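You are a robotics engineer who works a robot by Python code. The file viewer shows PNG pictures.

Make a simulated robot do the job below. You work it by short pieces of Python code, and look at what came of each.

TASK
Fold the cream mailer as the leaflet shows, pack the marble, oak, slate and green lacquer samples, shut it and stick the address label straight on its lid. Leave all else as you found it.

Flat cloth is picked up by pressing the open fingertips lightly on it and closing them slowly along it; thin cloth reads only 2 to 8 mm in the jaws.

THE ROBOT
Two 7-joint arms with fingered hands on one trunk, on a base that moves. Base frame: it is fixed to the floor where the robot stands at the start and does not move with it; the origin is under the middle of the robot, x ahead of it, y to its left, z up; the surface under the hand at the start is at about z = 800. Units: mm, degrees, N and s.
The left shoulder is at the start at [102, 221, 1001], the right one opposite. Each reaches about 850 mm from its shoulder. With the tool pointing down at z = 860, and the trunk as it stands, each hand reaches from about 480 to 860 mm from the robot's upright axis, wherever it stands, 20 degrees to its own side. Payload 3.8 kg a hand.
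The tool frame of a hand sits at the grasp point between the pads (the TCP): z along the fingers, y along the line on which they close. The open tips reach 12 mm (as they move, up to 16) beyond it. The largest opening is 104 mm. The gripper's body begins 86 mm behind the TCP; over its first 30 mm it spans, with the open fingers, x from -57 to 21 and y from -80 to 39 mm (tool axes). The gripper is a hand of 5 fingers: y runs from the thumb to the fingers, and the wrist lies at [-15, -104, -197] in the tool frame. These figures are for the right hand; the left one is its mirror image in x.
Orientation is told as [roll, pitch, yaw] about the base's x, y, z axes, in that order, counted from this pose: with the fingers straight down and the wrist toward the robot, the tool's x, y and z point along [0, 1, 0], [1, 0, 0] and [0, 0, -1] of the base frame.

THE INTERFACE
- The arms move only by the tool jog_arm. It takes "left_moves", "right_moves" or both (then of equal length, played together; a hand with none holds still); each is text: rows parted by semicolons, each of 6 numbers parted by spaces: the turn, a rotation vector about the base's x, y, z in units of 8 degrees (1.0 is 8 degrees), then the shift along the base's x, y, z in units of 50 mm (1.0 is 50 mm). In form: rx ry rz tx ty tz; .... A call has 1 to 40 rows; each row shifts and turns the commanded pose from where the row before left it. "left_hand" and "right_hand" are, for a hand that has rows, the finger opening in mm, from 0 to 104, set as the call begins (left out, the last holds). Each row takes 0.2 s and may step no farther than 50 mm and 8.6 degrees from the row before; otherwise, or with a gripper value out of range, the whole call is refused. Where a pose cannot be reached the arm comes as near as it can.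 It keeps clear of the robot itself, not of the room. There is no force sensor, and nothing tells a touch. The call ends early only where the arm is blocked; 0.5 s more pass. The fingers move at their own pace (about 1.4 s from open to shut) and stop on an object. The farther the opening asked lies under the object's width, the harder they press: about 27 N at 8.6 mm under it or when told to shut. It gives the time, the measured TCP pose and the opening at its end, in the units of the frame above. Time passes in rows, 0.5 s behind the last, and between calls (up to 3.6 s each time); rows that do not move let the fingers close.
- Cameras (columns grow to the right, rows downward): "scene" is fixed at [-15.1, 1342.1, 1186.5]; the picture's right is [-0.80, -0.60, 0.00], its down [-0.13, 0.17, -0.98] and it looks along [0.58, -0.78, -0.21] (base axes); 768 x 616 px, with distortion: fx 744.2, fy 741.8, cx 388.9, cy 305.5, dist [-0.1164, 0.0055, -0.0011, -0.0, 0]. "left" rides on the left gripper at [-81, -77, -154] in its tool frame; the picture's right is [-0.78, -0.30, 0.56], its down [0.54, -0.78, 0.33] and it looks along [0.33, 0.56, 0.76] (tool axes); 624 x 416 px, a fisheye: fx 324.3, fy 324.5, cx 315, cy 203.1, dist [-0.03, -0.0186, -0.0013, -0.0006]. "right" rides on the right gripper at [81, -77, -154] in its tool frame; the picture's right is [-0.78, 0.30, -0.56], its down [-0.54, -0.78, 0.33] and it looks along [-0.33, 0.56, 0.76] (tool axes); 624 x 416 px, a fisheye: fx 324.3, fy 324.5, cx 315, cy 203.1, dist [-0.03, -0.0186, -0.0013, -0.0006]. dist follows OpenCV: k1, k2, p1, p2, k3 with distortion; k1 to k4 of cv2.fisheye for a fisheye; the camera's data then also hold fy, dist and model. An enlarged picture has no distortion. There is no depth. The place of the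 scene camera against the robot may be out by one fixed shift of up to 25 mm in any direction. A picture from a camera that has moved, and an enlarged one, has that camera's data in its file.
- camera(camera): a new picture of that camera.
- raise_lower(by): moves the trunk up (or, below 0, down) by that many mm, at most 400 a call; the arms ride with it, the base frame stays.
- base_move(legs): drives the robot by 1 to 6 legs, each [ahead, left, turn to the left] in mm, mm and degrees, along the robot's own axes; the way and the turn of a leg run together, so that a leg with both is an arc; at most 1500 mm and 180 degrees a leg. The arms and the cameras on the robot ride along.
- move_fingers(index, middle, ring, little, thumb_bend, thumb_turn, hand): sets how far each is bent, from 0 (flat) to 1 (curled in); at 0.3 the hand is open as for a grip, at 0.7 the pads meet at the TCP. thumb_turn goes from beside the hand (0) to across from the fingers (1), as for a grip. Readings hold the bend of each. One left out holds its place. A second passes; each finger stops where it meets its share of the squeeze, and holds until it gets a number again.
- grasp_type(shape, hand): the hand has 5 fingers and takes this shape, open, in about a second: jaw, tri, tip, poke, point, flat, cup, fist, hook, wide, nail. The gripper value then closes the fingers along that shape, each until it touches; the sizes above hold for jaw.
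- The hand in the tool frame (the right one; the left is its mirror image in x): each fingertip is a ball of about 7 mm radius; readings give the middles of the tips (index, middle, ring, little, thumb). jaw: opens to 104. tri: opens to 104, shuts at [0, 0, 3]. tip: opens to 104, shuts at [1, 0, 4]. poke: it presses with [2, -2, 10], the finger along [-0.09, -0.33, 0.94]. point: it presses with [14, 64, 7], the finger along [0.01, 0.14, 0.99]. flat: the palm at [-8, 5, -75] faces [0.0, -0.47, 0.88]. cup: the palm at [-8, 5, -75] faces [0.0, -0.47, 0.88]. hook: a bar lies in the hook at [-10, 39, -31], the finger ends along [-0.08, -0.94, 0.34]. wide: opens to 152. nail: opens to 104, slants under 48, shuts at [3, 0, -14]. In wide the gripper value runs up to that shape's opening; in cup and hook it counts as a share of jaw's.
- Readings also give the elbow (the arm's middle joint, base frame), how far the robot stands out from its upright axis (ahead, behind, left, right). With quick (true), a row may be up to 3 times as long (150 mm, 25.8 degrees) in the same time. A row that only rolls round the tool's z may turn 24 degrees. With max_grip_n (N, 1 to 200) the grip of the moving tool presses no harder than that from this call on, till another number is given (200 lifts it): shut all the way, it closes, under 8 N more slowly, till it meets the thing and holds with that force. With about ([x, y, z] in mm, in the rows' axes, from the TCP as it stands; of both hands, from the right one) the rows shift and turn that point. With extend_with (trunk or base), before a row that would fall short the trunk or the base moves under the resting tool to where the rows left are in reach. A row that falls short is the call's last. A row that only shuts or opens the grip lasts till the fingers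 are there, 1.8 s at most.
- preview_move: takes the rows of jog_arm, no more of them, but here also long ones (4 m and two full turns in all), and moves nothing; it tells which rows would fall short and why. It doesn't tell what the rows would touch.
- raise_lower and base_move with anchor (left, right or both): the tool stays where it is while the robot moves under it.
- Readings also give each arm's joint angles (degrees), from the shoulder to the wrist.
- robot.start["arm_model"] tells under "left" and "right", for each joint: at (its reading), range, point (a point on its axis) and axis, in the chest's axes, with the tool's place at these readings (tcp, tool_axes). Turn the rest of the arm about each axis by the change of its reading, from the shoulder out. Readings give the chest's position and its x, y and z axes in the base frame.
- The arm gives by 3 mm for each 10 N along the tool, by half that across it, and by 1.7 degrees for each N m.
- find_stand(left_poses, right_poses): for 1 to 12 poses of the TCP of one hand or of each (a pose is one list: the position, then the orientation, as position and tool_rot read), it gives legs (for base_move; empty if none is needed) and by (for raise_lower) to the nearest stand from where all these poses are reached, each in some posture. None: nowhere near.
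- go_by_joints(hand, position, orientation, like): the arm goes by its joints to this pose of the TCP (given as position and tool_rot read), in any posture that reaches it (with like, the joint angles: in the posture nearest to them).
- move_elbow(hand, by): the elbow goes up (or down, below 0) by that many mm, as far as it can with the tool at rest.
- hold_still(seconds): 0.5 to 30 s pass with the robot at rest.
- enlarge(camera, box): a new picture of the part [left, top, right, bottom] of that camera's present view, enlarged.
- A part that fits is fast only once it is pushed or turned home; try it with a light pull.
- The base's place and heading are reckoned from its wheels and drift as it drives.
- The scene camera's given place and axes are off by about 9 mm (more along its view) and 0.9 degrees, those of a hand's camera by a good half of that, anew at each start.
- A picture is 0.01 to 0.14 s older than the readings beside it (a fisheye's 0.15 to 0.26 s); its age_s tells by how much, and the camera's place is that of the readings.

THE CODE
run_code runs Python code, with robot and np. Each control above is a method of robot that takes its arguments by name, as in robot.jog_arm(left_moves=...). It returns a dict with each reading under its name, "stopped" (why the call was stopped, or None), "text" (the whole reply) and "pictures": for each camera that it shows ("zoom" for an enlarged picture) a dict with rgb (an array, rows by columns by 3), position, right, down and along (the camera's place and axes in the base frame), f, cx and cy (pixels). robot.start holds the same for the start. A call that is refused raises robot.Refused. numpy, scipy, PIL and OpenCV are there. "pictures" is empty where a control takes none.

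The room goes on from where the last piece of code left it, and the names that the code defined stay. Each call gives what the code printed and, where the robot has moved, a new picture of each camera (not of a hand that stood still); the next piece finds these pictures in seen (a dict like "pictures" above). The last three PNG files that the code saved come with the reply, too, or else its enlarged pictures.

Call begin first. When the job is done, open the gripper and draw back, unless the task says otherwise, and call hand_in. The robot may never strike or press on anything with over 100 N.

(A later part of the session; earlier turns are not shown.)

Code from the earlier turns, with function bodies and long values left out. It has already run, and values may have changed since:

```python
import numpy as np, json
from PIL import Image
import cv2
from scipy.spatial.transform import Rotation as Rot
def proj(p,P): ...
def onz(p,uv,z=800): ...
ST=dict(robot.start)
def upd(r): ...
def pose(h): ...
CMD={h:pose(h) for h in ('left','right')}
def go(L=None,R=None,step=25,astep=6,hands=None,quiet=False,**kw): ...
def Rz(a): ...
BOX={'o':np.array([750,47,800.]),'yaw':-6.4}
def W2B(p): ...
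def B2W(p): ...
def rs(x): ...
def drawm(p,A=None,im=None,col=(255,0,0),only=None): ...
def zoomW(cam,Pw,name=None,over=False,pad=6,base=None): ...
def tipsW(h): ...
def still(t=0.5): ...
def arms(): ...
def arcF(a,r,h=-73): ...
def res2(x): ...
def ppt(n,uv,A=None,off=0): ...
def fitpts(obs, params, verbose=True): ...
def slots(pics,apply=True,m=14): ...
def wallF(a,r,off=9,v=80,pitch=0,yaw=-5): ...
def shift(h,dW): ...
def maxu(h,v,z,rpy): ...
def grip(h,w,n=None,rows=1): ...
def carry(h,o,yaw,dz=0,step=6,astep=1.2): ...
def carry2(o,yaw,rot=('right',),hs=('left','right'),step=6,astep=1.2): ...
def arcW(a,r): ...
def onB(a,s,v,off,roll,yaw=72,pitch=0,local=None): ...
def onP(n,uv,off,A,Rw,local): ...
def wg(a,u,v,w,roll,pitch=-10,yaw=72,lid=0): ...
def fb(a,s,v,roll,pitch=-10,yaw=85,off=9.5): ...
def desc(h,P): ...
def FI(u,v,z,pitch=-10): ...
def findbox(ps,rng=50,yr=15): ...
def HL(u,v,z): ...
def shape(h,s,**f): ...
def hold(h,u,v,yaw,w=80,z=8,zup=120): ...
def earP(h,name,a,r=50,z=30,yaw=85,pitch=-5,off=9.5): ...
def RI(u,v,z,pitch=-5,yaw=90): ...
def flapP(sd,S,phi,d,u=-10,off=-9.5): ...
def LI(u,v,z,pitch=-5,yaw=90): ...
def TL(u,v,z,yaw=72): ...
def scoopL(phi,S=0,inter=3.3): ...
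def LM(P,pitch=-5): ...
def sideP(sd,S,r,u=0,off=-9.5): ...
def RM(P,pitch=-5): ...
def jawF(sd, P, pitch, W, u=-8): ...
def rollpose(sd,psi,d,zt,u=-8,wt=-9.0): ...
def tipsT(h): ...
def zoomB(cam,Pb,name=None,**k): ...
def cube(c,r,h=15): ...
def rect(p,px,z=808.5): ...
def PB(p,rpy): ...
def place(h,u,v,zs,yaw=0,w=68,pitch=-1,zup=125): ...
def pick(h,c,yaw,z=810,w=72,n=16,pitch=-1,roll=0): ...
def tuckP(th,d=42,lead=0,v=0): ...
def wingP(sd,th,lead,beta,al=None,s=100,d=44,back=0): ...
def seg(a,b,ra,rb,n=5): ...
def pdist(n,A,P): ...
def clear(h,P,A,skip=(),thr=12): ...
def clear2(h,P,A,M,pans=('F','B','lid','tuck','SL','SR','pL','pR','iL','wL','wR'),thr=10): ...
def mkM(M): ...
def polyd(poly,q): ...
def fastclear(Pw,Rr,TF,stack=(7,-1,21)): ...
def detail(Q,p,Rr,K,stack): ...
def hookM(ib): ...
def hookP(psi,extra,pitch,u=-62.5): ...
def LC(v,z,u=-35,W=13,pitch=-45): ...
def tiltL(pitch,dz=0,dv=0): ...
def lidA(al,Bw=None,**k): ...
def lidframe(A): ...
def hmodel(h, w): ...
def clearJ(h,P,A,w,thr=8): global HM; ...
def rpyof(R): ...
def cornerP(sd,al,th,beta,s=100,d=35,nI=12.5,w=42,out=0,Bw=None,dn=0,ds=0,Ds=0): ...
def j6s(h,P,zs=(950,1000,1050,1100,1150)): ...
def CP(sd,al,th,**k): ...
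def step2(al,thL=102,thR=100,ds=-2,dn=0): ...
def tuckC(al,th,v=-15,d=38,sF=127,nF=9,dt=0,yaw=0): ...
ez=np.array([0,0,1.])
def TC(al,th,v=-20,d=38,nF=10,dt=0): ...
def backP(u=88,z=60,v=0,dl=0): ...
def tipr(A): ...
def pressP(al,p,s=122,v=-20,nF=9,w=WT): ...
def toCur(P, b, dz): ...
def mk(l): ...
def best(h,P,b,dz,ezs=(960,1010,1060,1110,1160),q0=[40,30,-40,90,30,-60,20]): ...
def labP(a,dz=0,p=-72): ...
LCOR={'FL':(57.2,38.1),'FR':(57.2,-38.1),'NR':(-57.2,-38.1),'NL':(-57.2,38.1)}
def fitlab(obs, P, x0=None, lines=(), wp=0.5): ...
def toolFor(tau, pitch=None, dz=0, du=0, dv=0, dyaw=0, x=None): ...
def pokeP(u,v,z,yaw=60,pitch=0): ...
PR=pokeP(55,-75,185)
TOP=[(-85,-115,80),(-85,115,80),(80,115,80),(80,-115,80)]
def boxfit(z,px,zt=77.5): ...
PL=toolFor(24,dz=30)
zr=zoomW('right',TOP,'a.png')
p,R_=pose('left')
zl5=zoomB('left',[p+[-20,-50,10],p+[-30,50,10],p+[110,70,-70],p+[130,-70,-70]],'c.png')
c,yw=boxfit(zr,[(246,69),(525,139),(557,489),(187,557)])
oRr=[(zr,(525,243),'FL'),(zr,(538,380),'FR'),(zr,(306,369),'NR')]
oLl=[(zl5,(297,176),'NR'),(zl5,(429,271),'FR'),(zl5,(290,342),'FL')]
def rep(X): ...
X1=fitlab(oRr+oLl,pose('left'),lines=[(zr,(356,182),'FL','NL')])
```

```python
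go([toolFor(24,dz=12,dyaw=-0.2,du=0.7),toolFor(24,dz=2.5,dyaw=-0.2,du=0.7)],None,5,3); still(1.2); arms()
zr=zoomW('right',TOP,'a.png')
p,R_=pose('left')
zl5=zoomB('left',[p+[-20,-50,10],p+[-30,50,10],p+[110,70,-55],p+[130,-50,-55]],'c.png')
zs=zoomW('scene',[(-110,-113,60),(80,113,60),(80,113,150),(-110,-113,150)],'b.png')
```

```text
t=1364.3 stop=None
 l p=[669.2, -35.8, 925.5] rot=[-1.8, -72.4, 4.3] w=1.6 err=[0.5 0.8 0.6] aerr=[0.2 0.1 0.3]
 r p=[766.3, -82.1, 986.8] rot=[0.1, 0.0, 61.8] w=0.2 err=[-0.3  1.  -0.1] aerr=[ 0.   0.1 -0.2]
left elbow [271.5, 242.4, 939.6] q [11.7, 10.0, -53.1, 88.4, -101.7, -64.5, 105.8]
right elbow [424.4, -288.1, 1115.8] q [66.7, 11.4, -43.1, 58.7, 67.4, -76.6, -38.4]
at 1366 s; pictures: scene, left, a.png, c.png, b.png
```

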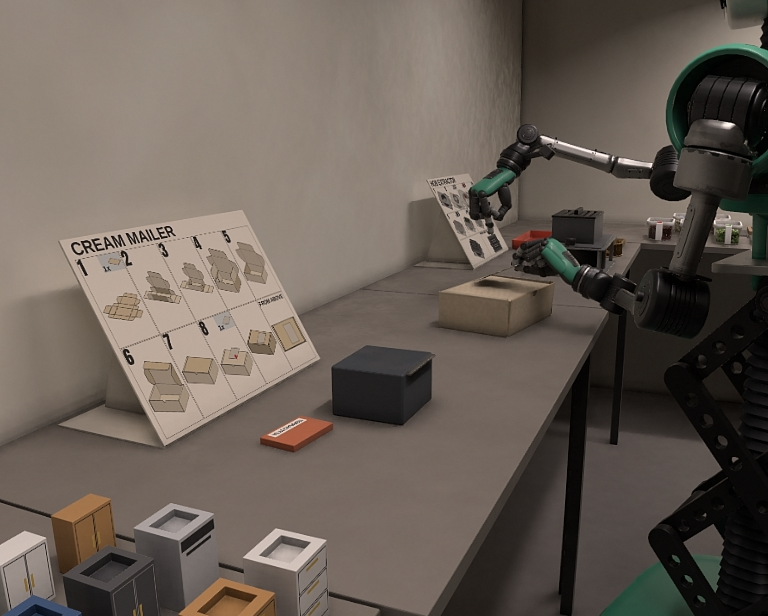

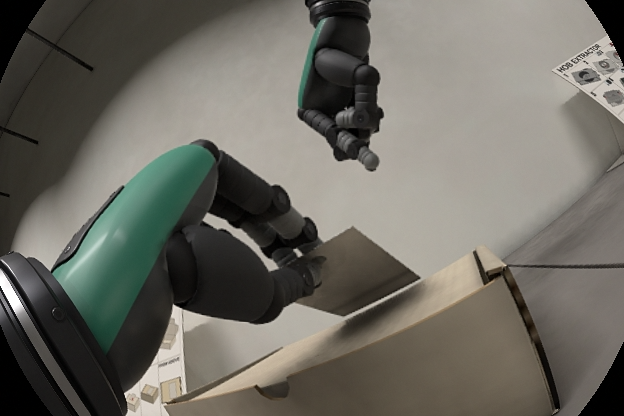

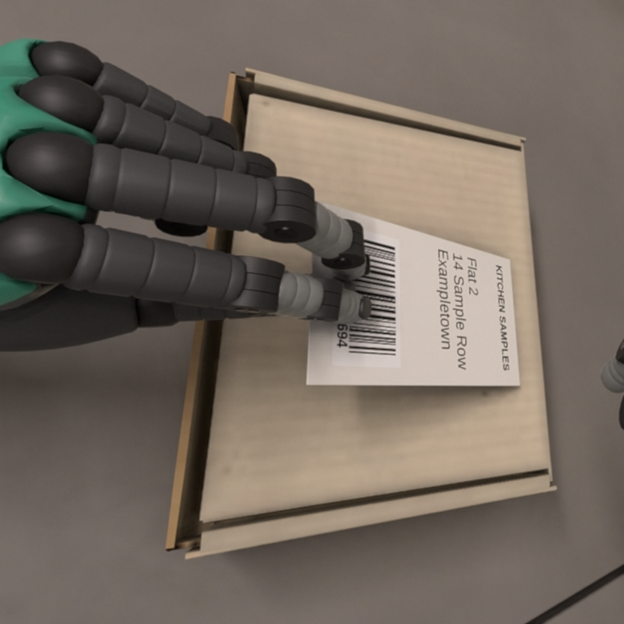

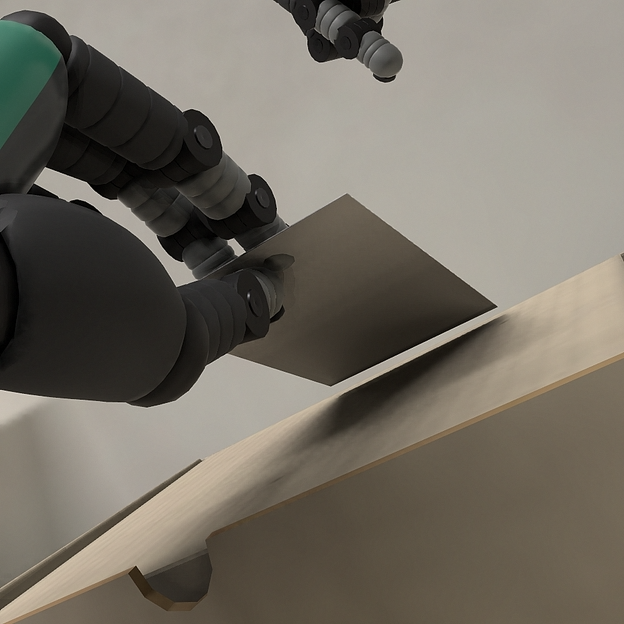

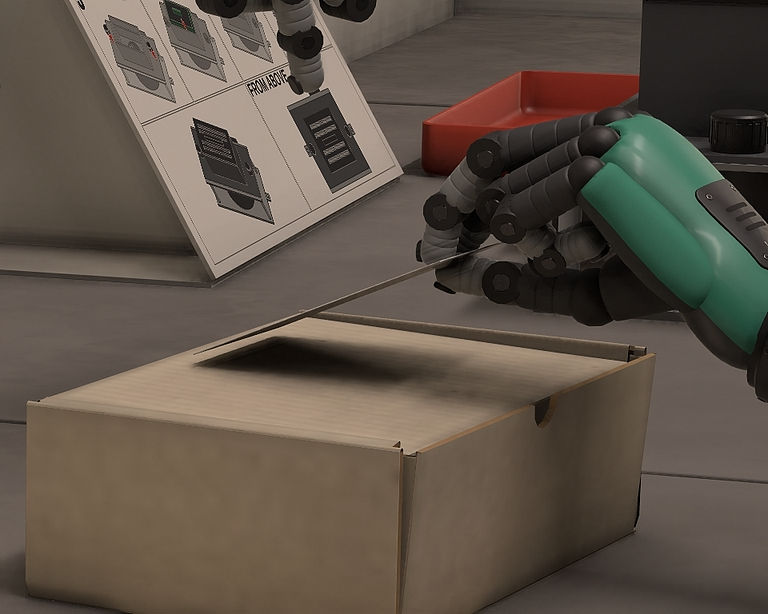

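```python
oRr=[(zr,(510,259),'FL'),(zr,(519,386),'FR'),(zr,(307,384),'NR')]; oLl=[(zl5,(347,194),'NR'),(zl5,(497,307),'FR'),(zl5,(331,385),'FL')]
X1=fitlab(oRr+oLl,pose('left'),lines=[(zr,(330,205),'FL','NL')]); rep(X1)
print([np.round(B2W(onz(zr,q,882)),1) for q in ((510,259),(519,386))])
K=dict(dyaw=-0.2,du=0.7)
L=[toolFor(24,dz=-2,**K)]+[toolFor(t,pitch=np.interp(t,[10,24],[-69,-72.5]),dz=-2,**K) for t in (22,20,18,16,14,12,10.5)]
go(L,None,2,2); still(1.0); print(ST['left_fingertips'])
zr=zoomW('right',TOP,'a.png')
p,R_=pose('left')
zl5=zoomB('left',[p+[-20,-50,10],p+[-30,50,10],p+[110,70,-35],p+[130,-50,-35]],'c.png')
zs=zoomW('scene',[(-110,-113,60),(80,113,60),(80,113,150),(-110,-113,150)],'b.png')
```

```text
x [ 0.7 -7.3 48.2  6.4  0.8  1.5] maxres 1.2 pinch at [-45.6  -0.    1.2]
centre [713.  -33.3 904.3] yaw/tilt/roll [ 3.3 24.   1.2]
   corners W {'FL': [58.2, 20.4, 81.8], 'FR': [59.3, -55.8, 80.3], 'NR': [-45.2, -58.2, 126.8], 'NL': [-46.3, 17.9, 128.3]} yaw rel 1.33
[array([58.7, 20. , 82. ]), array([ 58.6, -57.4,  82. ])]
t=1369.2 stop=None
 l p=[661.8, -35.7, 898.6] rot=[-1.6, -69.4, 4.2] w=0.0 err=[0.3 1.1 1.2] aerr=[ 0.2 -0.3  0.4]
 r p=[766.2, -82.0, 986.9] rot=[0.1, 0.0, 61.8] w=0.2 err=[-0.4  1.1  0. ] aerr=[ 0.   0.1 -0.2]
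[[-8.3, 3.2, 2.9], [8.8, 4.8, 2.8], [25.0, -4.2, -66.1], [36.6, -4.4, -70.8], [1.2, -7.6, 1.2]]
at 1370 s; pictures: scene, left, a.png, c.png, b.png
```

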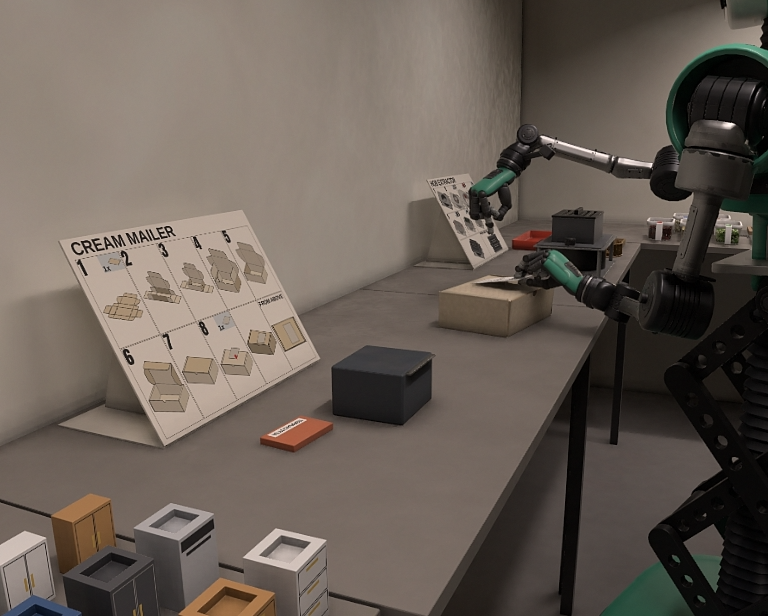

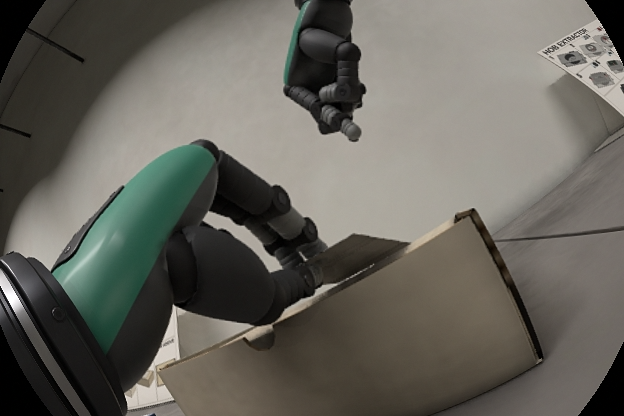

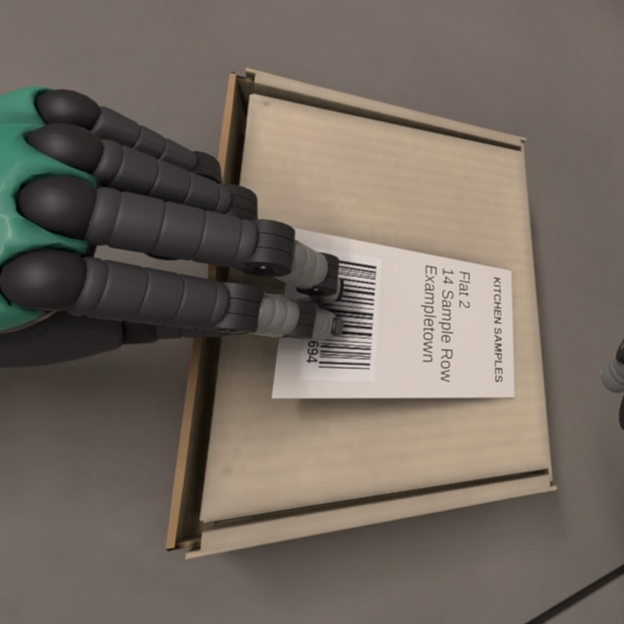

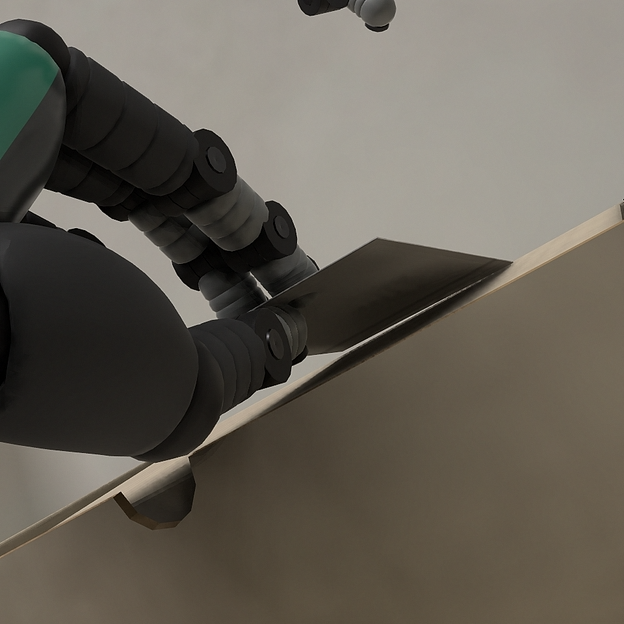

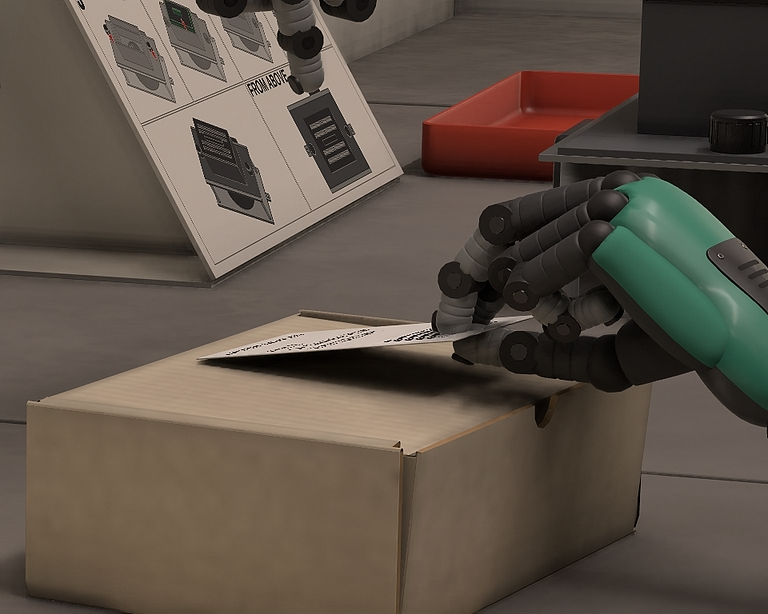

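```python
oRr=[(zr,(511,270),'FL'),(zr,(514,397),'FR'),(zr,(272,398),'NR')]; oLl=[(zl5,(378,238),'NR'),(zl5,(513,262),'FR'),(zl5,(341,351),'FL')]
X1=fitlab(oRr+oLl,pose('left'),lines=[(zr,(300,230),'FL','NL')]); rep(X1)
rep(fitlab(oRr,pose('left'),lines=[(zr,(300,230),'FL','NL')])); rep(fitlab(oLl,pose('left')))
print([np.round(B2W(onz(zr,q,z_)),1) for q,z_ in (((511,270),880),((514,397),878))])
```

```text
x [ -2.4   5.8  47.7 -10.8  -1.9   2.5] maxres 1.1 pinch at [-45.3   0.8   1.6]
centre [708.6 -36.4 887.4] yaw/tilt/roll [0.3 9.8 1.3]
   corners W {'FL': [59.6, 14.5, 78.5], 'FR': [57.1, -61.6, 76.9], 'NR': [-55.6, -58.3, 96.2], 'NL': [-53.1, 17.8, 97.9]} yaw rel -1.67
x [ -3.5   7.   47.2 -10.8  -1.9   2.8] maxres 0.3 pinch at [-45.1   1.8   0.3]
centre [708.6 -37.5 888.7] yaw/tilt/roll [0.3 9.8 1.6]
   corners W {'FL': [59.6, 13.4, 80.0], 'FR': [57.0, -62.7, 77.9], 'NR': [-55.7, -59.4, 97.4], 'NL': [-53.1, 16.8, 99.5]} yaw rel -1.68
x [ -1.5   6.   47.6 -10.6  -2.    2.6] maxres 0.7 pinch at [-45.2  -0.2   1.3]
centre [708.5 -35.5 887.6] yaw/tilt/roll [ 0.2 10.   1.4]
   corners W {'FL': [59.6, 15.4, 78.6], 'FR': [56.9, -60.7, 76.7], 'NR': [-55.7, -57.3, 96.6], 'NL': [-53.1, 18.8, 98.4]} yaw rel -1.74
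[array([59.6, 13.6, 80. ]), array([ 56.8, -62.8,  78. ])]
at 1370 s; pictures: none, as the robot has not moved
```

```python
def nudge(dyaw=0,droll=0,d=(0,0,0)):
    p,R=CMD['left']; pin=p+R@np.array([0,-1,3.]); Rr=Rz(dyaw)@Rot.from_rotvec(np.radians(droll)*(Rz(BOX['yaw'])@np.array([np.cos(.17),0,-np.sin(.17)]))).as_matrix()
    R2=Rr@R; return (pin+Rz(BOX['yaw'])@np.array(d,float)-R2@np.array([0,-1,3.]),R2)
go([nudge(1.8,-1.3,(0,1.0,0))],None,1,0.5); still(1.0)
zr=zoomW('right',TOP,'a.png')
p,R_=pose('left')
zl5=zoomB('left',[p+[-20,-50,10],p+[-30,50,10],p+[110,70,-35],p+[130,-50,-35]],'c.png')
```

```text
t=1371.4 stop=None
 l p=[661.4, -35.4, 898.6] rot=[-4.6, -69.3, 8.5] w=0.0 err=[-0.   0.5  1.2] aerr=[ 0.4 -0.2 -0.1]
 r p=[766.2, -82.1, 986.9] rot=[0.1, 0.0, 61.8] w=0.2 err=[-0.4  1.   0. ] aerr=[ 0.   0.1 -0.2]
at 1372 s; pictures: scene, left, a.png, c.png
```

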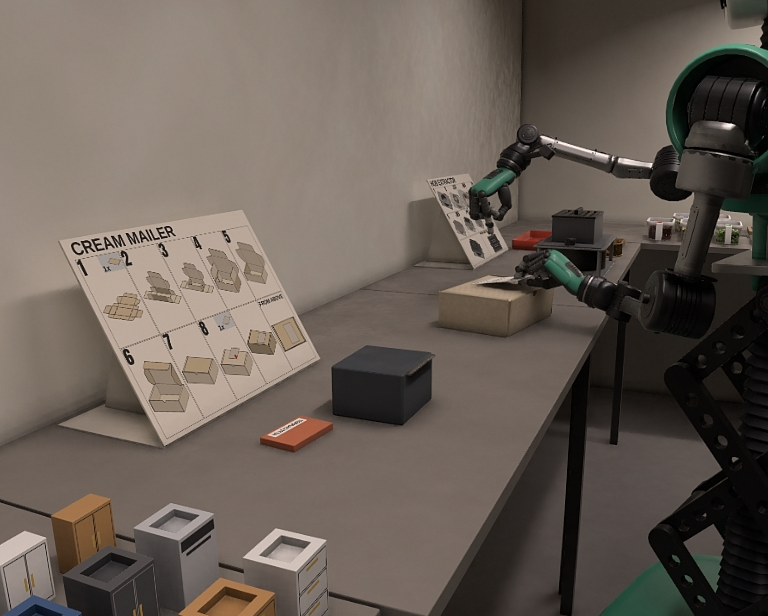

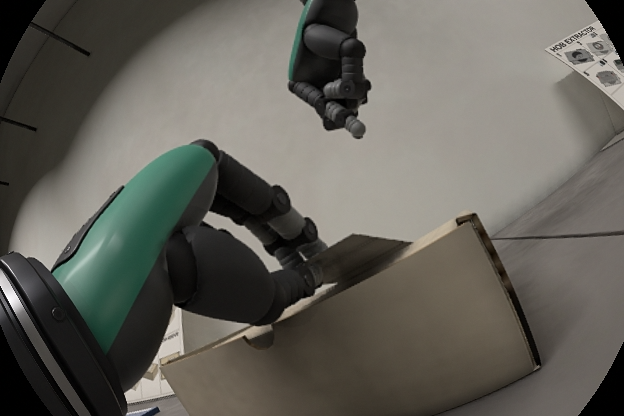

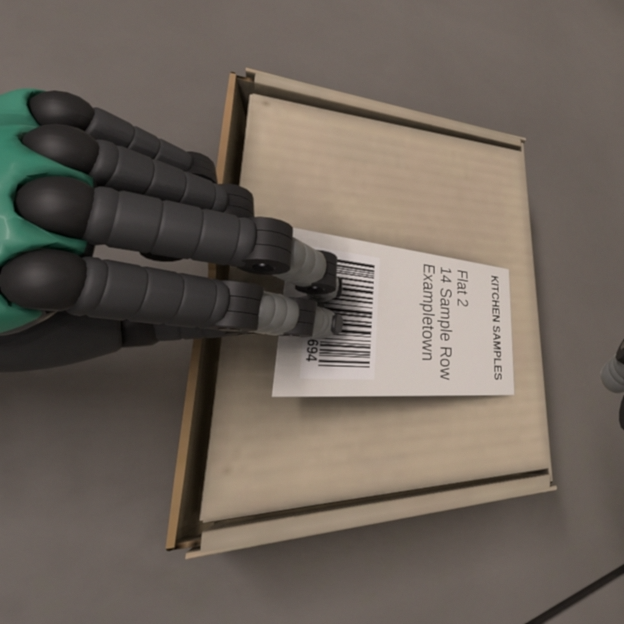

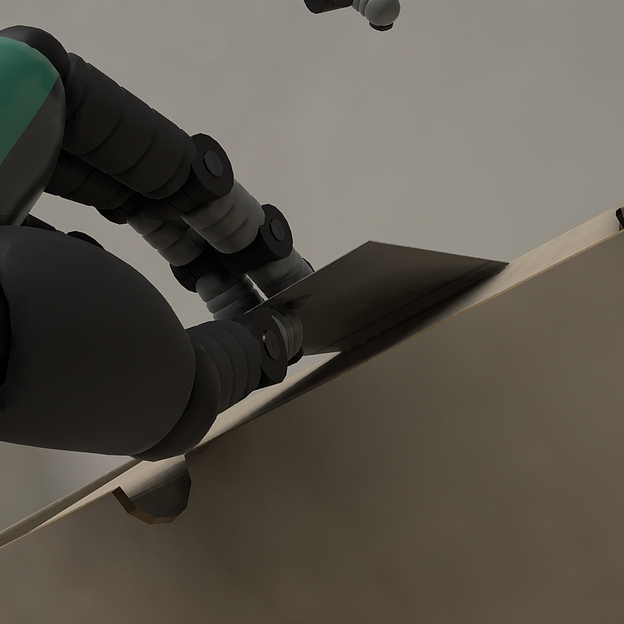

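```python
def labW(z,FL,FR,NR,zs=(878,878,897.5)):
    Q=[B2W(onz(z,q,h)) for q,h in zip((FL,FR,NR),zs)]; e=Q[0]-Q[1]; f=Q[1]-Q[2]
    print(np.round(Q,1).tolist(),'yaw by far edge',round(np.degrees(np.arctan2(-e[0],e[1])),2),'by side',round(np.degrees(np.arctan2(f[1],f[0])),2),'len',np.linalg.norm(e).round(1),np.linalg.norm(f).round(1))
labW(zr,(508.5,269),(514,395),(272,396))
oRr=[(zr,(508.5,269),'FL'),(zr,(514,395),'FR'),(zr,(272,396),'NR')]; oLl=[(zl5,(370,240),'NR'),(zl5,(510,263),'FR'),(zl5,(341,351),'FL')]
X1=fitlab(oRr+oLl,pose('left'),lines=[(zr,(300,229),'FL','NL')]); rep(X1)
```

```text
[[58.9, 15.0, 78.0], [56.9, -61.7, 78.0], [-55.7, -58.3, 97.5]] yaw by far edge -1.53 by side -1.71 len 76.7 114.3
x [ -3.2   5.5  47.8 -10.4  -3.1   2.6] maxres 1.2 pinch at [-45.3   0.6   1.6]
centre [708.2 -35.3 886.9] yaw/tilt/roll [ 0.6 10.2  0.1]
   corners W {'FL': [58.8, 15.9, 76.8], 'FR': [56.9, -60.2, 76.8], 'NR': [-55.6, -57.5, 97.0], 'NL': [-53.8, 18.7, 97.0]} yaw rel -1.4
at 1372 s; pictures: none, as the robot has not moved
```

```python
go([nudge(0.8,0,(0,-2.6,0))],None,0.7,0.5); still(1.0)
zr=zoomW('right',TOP,'a.png')
p,R_=pose('left')
zl5=zoomB('left',[p+[-20,-50,10],p+[-30,50,10],p+[110,70,-35],p+[130,-50,-35]],'c.png')
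def corners(z,guess,win=6):
    g=cv2.cvtColor(z['rgb'],cv2.COLOR_RGB2GRAY); return cv2.cornerSubPix(g,np.float32(guess).reshape(-1,1,2),(win,win),(-1,-1),(3,40,0.01)).reshape(-1,2)
q=corners(zr,[(508,269),(514,395),(272,401)]); print(q); labW(zr,*q)
```

```text
t=1373.6 stop=None
 l p=[661.6, -37.0, 898.6] rot=[-5.2, -68.9, 10.0] w=0.0 err=[0.1 1.5 1.2] aerr=[0.2 0.1 0. ]
 r p=[766.2, -82.2, 986.9] rot=[0.1, 0.0, 61.8] w=0.2 err=[-0.4  0.9  0. ] aerr=[ 0.   0.1 -0.2]
[[506.51978 267.36526]
 [516.0845  392.7605 ]
 [275.8211  403.25525]]
[[57.7, 15.9, 78.0], [58.2, -60.5, 78.0], [-54.2, -61.4, 97.5]] yaw by far edge 0.39 by side 0.42 len 76.5 114.1
at 1375 s; pictures: scene, a.png, c.png
```

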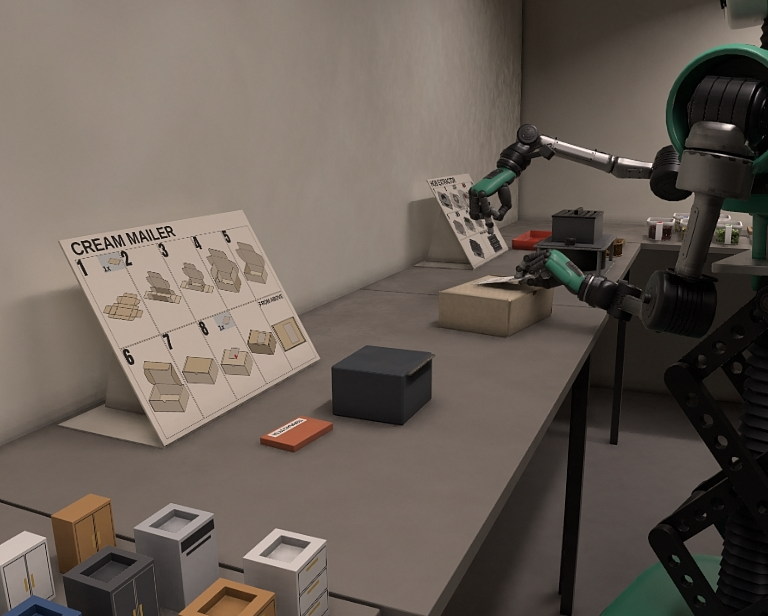

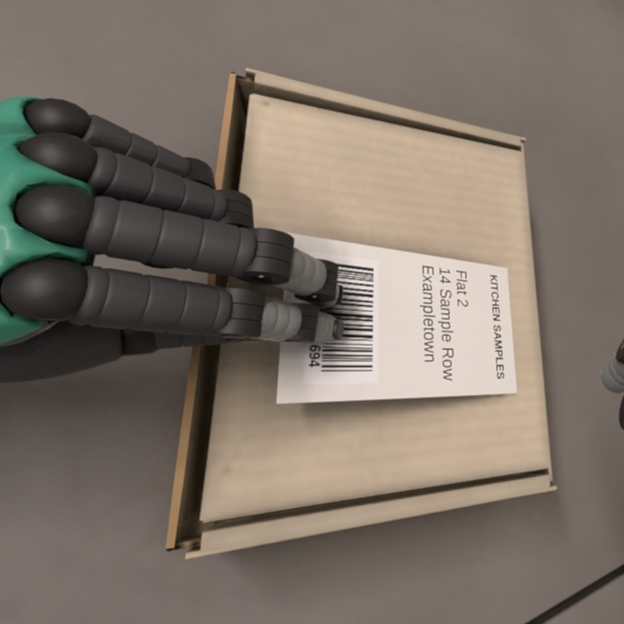

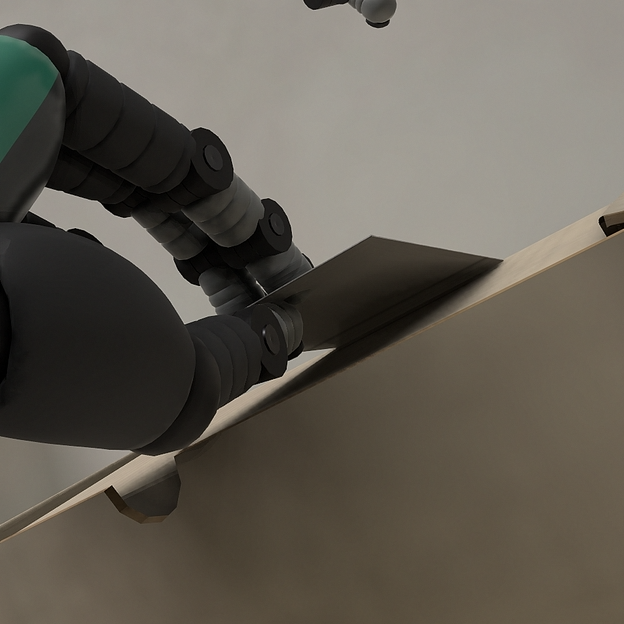

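```python
go(None,[pokeP(47,-22.5,125),pokeP(47,-22.5,95)],10,4,quiet=True); still(0.8); print(np.round(tipsW('right')[0],1))
go(None,[pokeP(47,-22.5,89),pokeP(47,-22.5,85.5)],1.5,4); still(0.8); print(np.round(tipsW('right')[0],1),ST['right_fingertips'][0])
zr=zoomW('right',[(-60,-70,80),(-60,30,80),(80,30,80),(80,-70,80)],'a.png')
p,R_=pose('left')
zl5=zoomB('left',[p+[-20,-50,10],p+[-30,50,10],p+[110,70,-35],p+[130,-50,-35]],'c.png')
zs=zoomW('scene',[(-90,-60,60),(80,60,60),(80,60,130),(-90,-60,130)],'b.png')
```

```text
[ 47.1 -23.8  95.4]
t=1379.5 stop=None
 l p=[661.4, -36.7, 898.5] rot=[-5.1, -68.9, 9.8] w=0.0 err=[-0.1  1.8  1.1] aerr=[ 0.2  0.2 -0.1]
 r p=[756.0, -35.3, 890.8] rot=[0.0, -0.3, 61.7] w=0.2 err=[-0.5  0.3  3.4] aerr=[ 0.3 -0.1 -0.3]
[ 46.5 -22.2  88.3] [2.6, -1.0, 2.0]
at 1380 s; pictures: scene, right, a.png, c.png, b.png
```

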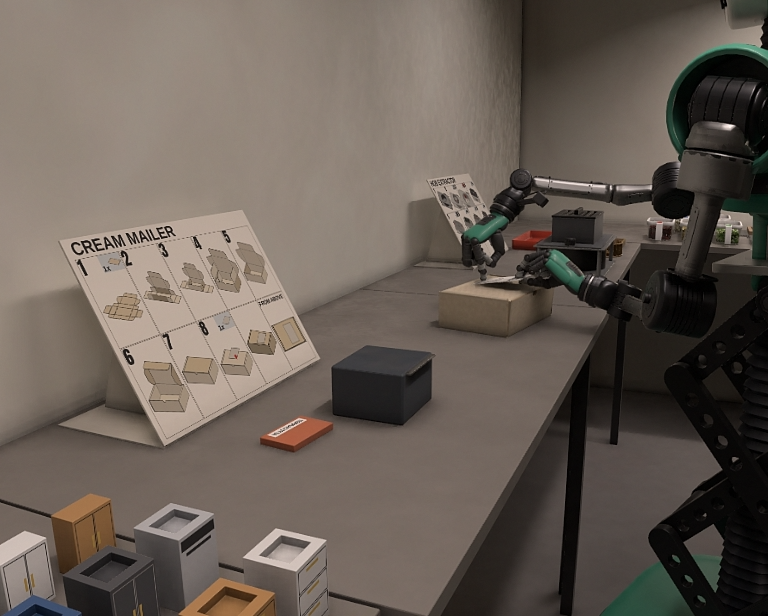

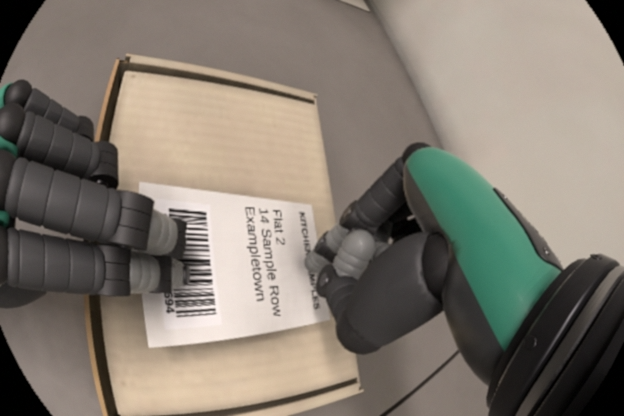

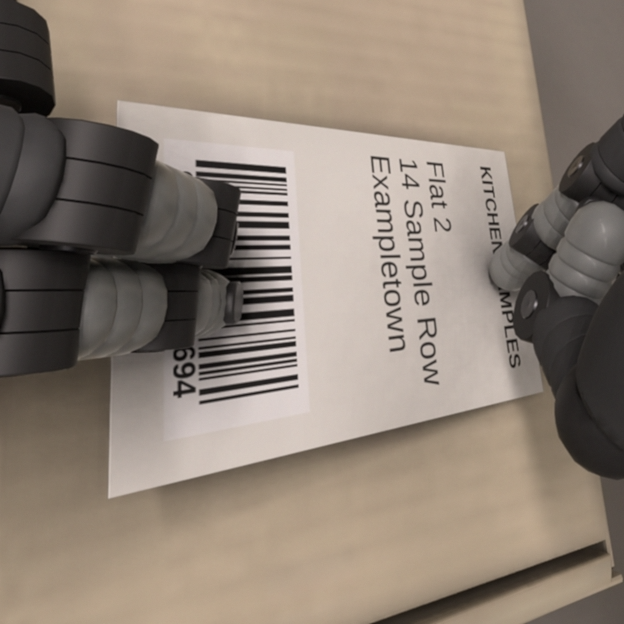

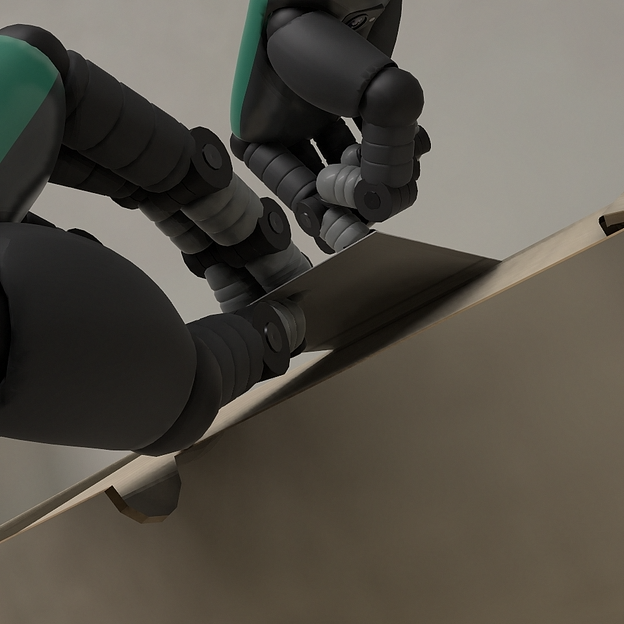

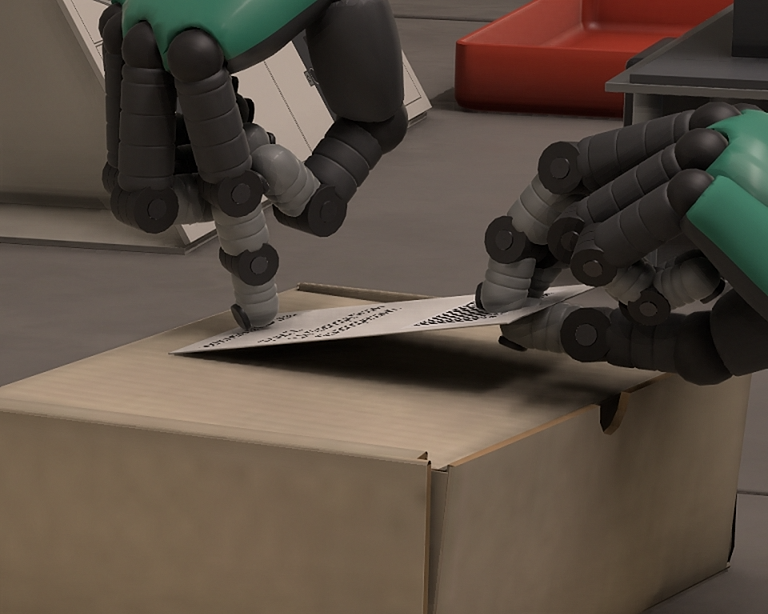

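```python
print(ST['left_bend'])
upd(robot.move_fingers(hand='left',index=0.6,middle=0.6)); still(0.5); print(ST['left_fingertips'],ST['left_bend'])
zr=zoomW('right',[(-60,-70,80),(-60,30,80),(80,30,80),(80,-70,80)],'a.png')
euB=Rz(BOX['yaw'])@np.array([1.,0,0]); evB=Rz(BOX['yaw'])@np.array([0,1.,0])
p,R_=CMD['left']
go([(p-12*euB,R_),(p-22*euB,R_),(p-35*euB+3*ez,R_)],None,2,3); still(1.0)
zr=zoomW('right',[(-60,-70,80),(-60,30,80),(80,30,80),(80,-70,80)],'c.png')
zs=zoomW('scene',[(-90,-60,60),(80,60,60),(80,60,130),(-90,-60,130)],'b.png')
```

```text
[0.71, 0.71, 1.0, 1.0, 0.69, 1.0]
[[-9.4, 17.9, 3.0], [4.3, 18.3, 3.7], [25.0, -4.2, -66.1], [37.4, -4.6, -69.1], [-0.1, -8.3, 1.8]] [0.61, 0.61, 1.0, 1.0, 0.69, 1.0]
t=1386.2 stop=None
 l p=[626.2, -40.4, 900.8] rot=[-5.3, -68.8, 10.2] w=12.6 err=[-0.3 -0.7  0.4] aerr=[0.1 0.2 0.1]
 r p=[756.7, -35.9, 887.5] rot=[0.2, -0.1, 61.8] w=0.2 err=[ 0.2 -0.3  0.1] aerr=[ 0.2  0.1 -0.2]
at 1387 s; pictures: scene, left, a.png, c.png, b.png
```

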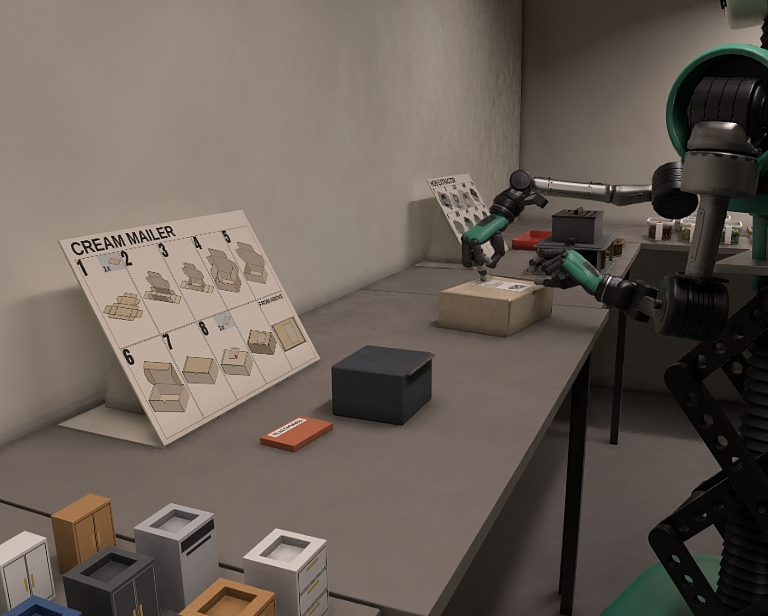

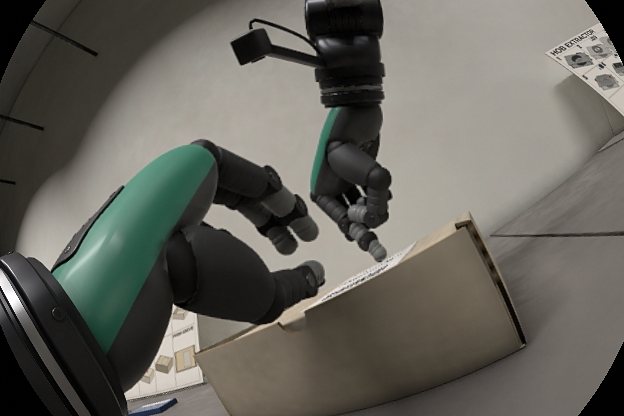

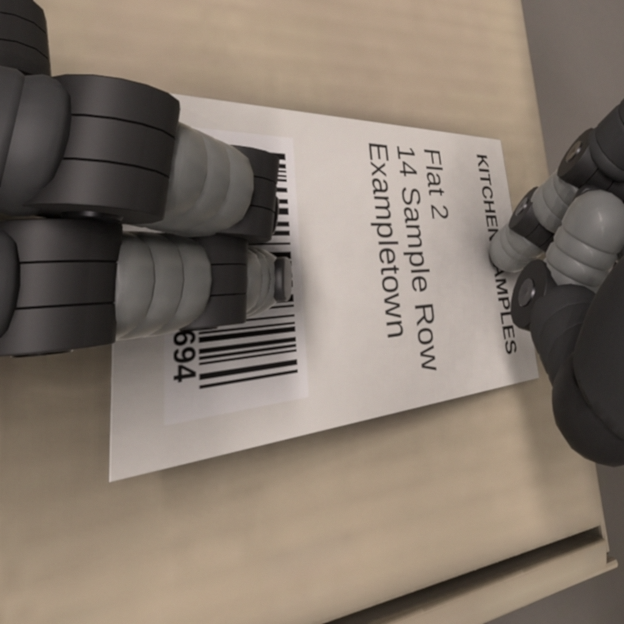

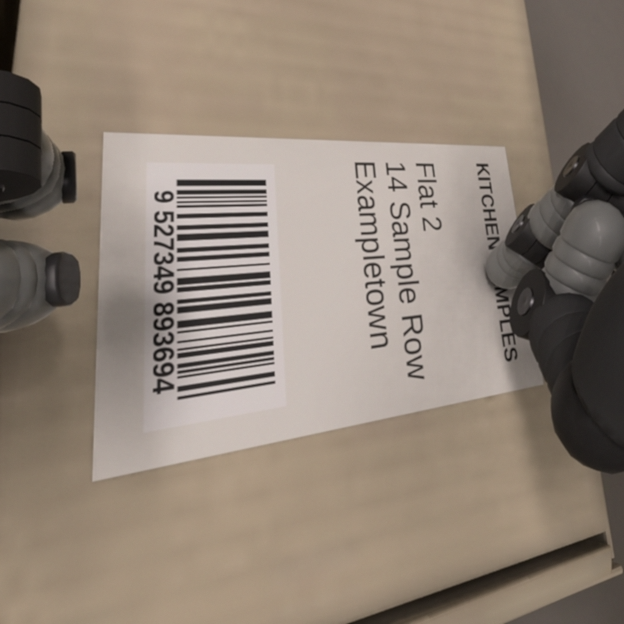

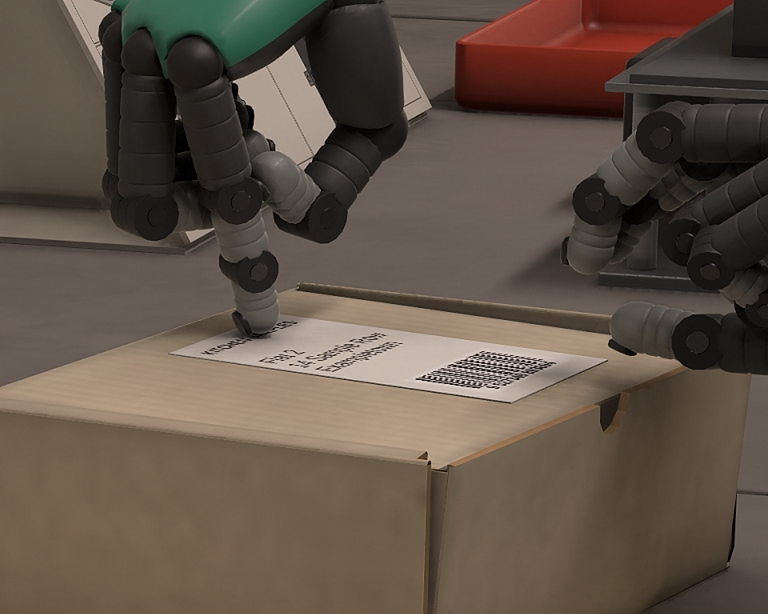

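```python
p,R_=CMD['left']
go([(p-25*euB+40*ez,R_),(p-40*euB+120*evB+80*ez,R_)],None,15,4); still(1.0)
zr=zoomW('right',TOP,'a.png')
Image.fromarray(drawm(zr,only=['lid','pL','pR','F'])).save('b.png')
```

```text
t=1390.3 stop=None
 l p=[583.2, 79.0, 979.6] rot=[-5.3, -68.8, 10.1] w=12.6 err=[ 0.8  0.2 -0.8] aerr=[0.1 0.2 0. ]
 r p=[756.2, -35.8, 887.6] rot=[0.1, -0.2, 61.8] w=0.2 err=[-0.3 -0.2  0.2] aerr=[ 0.2 -0.  -0.2]
at 1391 s; pictures: scene, left, a.png, b.png
```

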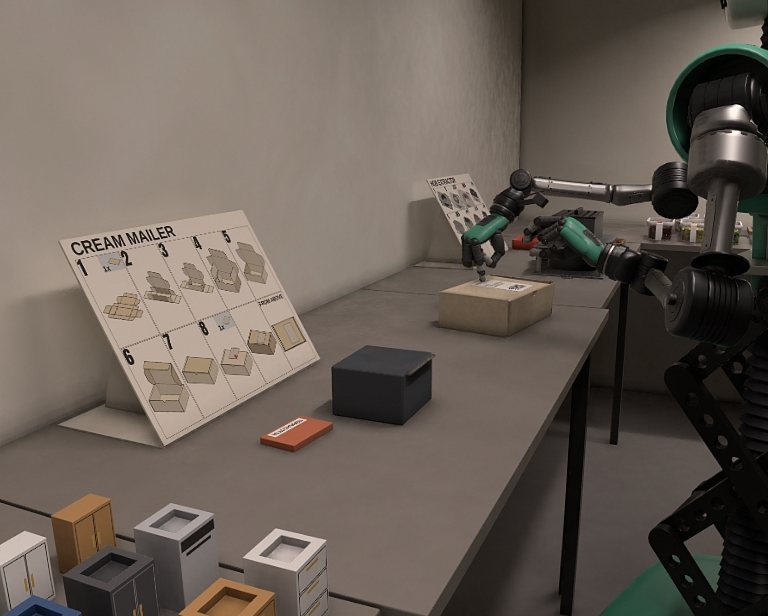

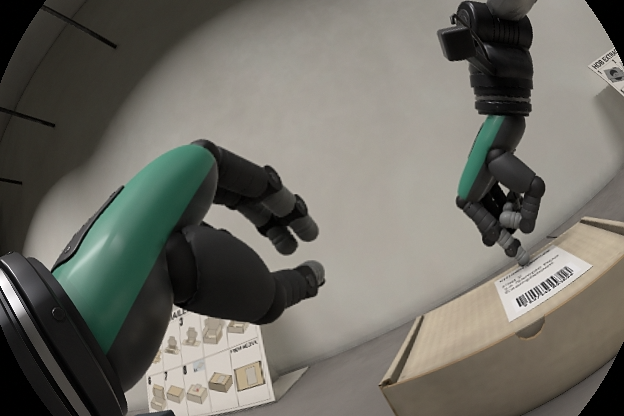

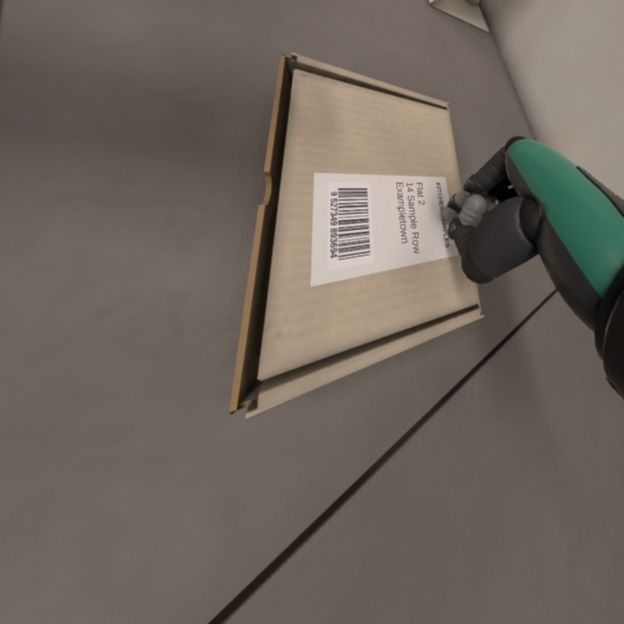

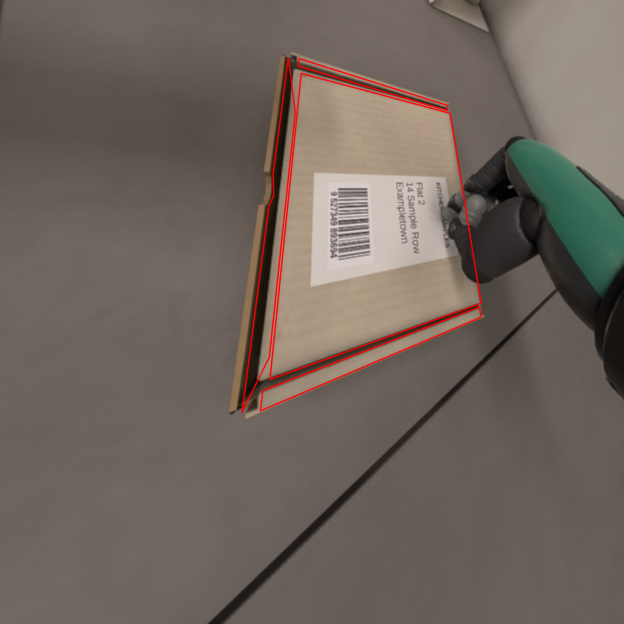

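```python
def lidmap(z,lidpx,labpx):
    Hh=cv2.getPerspectiveTransform(np.float32(lidpx),np.float32([(-75,103.5),(75,103.5),(75,-103.5),(-75,-103.5)]))
    q=cv2.perspectiveTransform(np.float32([labpx]),Hh)[0]; print(np.round(q,1).tolist(),'centre',q.mean(0).round(1))
    e=q[1]+q[2]-q[0]-q[3]; f=q[0]+q[1]-q[2]-q[3]; print('angle',np.degrees(np.arctan2(e[1],e[0])).round(2),np.degrees(np.arctan2(-f[0],f[1])).round(2))
lidmap(zr,[(294,69),(447,110),(479,304),(257,380)],[(314,172),(446,177),(458,255),(310,286)])
zl_=77-0.02*0
print([np.round(B2W(onz(zr,q,h)),1) for q,h in zip([(314,172),(446,177),(458,255),(310,286)],(875.5,878,878,875.5))])
```

```text
[[-56.20000076293945, 13.300000190734863], [59.5, 16.5], [60.20000076293945, -60.099998474121094], [-54.29999923706055, -63.5]] centre [  2.3 -23.5]
angle 1.65 0.98
[array([-58. ,  14.6,  75.5]), array([57.5, 17.9, 78. ]), array([ 58.6, -58.9,  78. ]), array([-56.2, -61.3,  75.5])]
at 1391 s; pictures: none, as the robot has not moved
```

```python
go(None,[pokeP(47,-22.5,92),pokeP(47,-22.5,110)],4,4,quiet=True)
go(None,[pokeP(85,-25,150)],15,4); still(1.2)
zr=zoomW('right',TOP,'a.png')
```

```text
t=1394.2 stop=None
 l p=[583.5, 79.2, 979.3] rot=[-5.3, -68.8, 10.2] w=12.6 err=[ 1.1  0.4 -1.1] aerr=[0.1 0.2 0.1]
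 r p=[794.0, -36.8, 951.6] rot=[0.3, -0.1, 61.8] w=0.2 err=[-0.5 -0.  -0.3] aerr=[ 0.2  0.2 -0.2]
at 1395 s; pictures: scene, right, a.png
```

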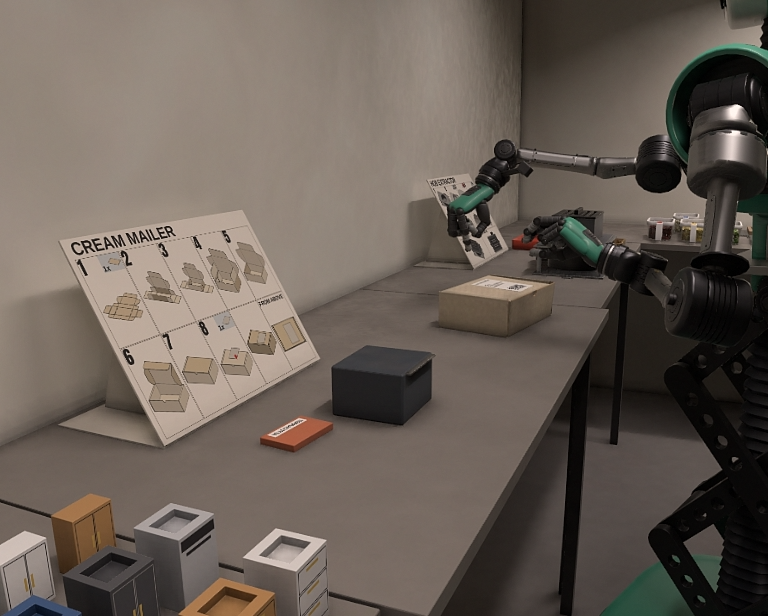

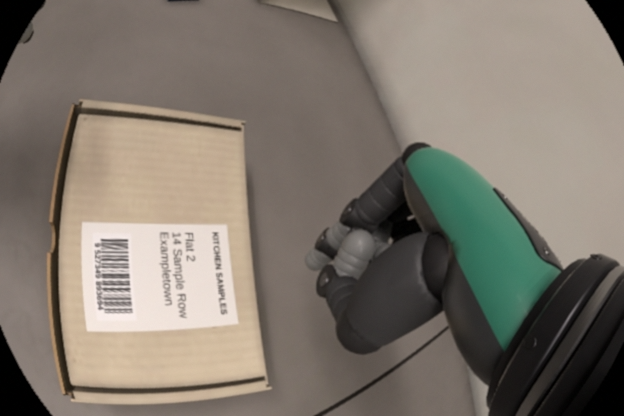

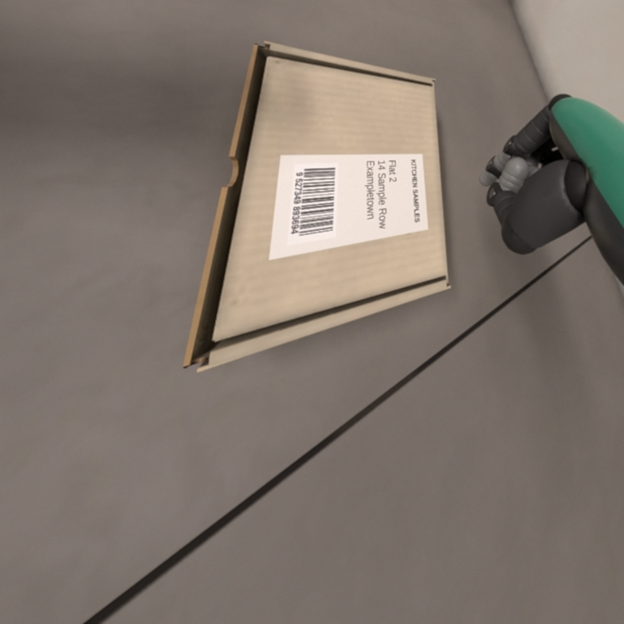

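```python
def topview(pic,name=None,sc=3.5):
    us=np.arange(95,-95,-1/sc); vs=np.arange(125,-125,-1/sc); V,U=np.meshgrid(vs,us)
    Z=np.clip(78-(77-U)*np.tan(np.radians(1.3)),74,78)
    uv=proj(pic,W2B(np.c_[U.ravel(),V.ravel(),Z.ravel()])).reshape(U.shape+(2,)).astype(np.float32)
    im=cv2.remap(pic['rgb'],uv[...,0],uv[...,1],cv2.INTER_CUBIC)
    if name: Image.fromarray(im).save(name)
    return im
def edges(im,sc=3.5):
    g=im.astype(float); b=g[...,2]; lum=g.mean(2)
    def px(u,v): return (125-v)*sc,(95-u)*sc
    def fitv(v0,us,ch,sg):
        pts=[]
        for u in us:
            x,y=px(u,v0); x=int(x); y=int(y); prof=ch[y-3:y+4,x-20:x+21].mean(0); d=sg*np.gradient(cv2.GaussianBlur(prof[None],(0,0),1.2)[0]); k=d.argmax(); w=np.clip(d[max(k-3,0):k+4],0,None); kk=(w*np.arange(max(k-3,0),max(k-3,0)+len(w))).sum()/w.sum()
            pts.append((u,125-(x-20+kk)/sc))
        pts=np.array(pts); m,c=np.polyfit(pts[:,0],pts[:,1],1); return round(np.degrees(np.arctan(m)),2),round(c,1)
    print('label L',fitv(16,range(-48,50,6),b,1),'label R',fitv(-60,range(-48,50,6),b,-1),'lid L',fitv(102,range(-65,66,8),lum,1),'lid R',fitv(-103,range(-65,66,8),lum,-1))
im=topview(zr,'a.png'); edges(im)
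```

```text
label L (np.float64(1.82), np.float64(16.2)) label R (np.float64(1.52), np.float64(-60.2)) lid L (np.float64(0.48), np.float64(104.3)) lid R (np.float64(-0.08), np.float64(-101.8))
at 1395 s; pictures: a.png
```

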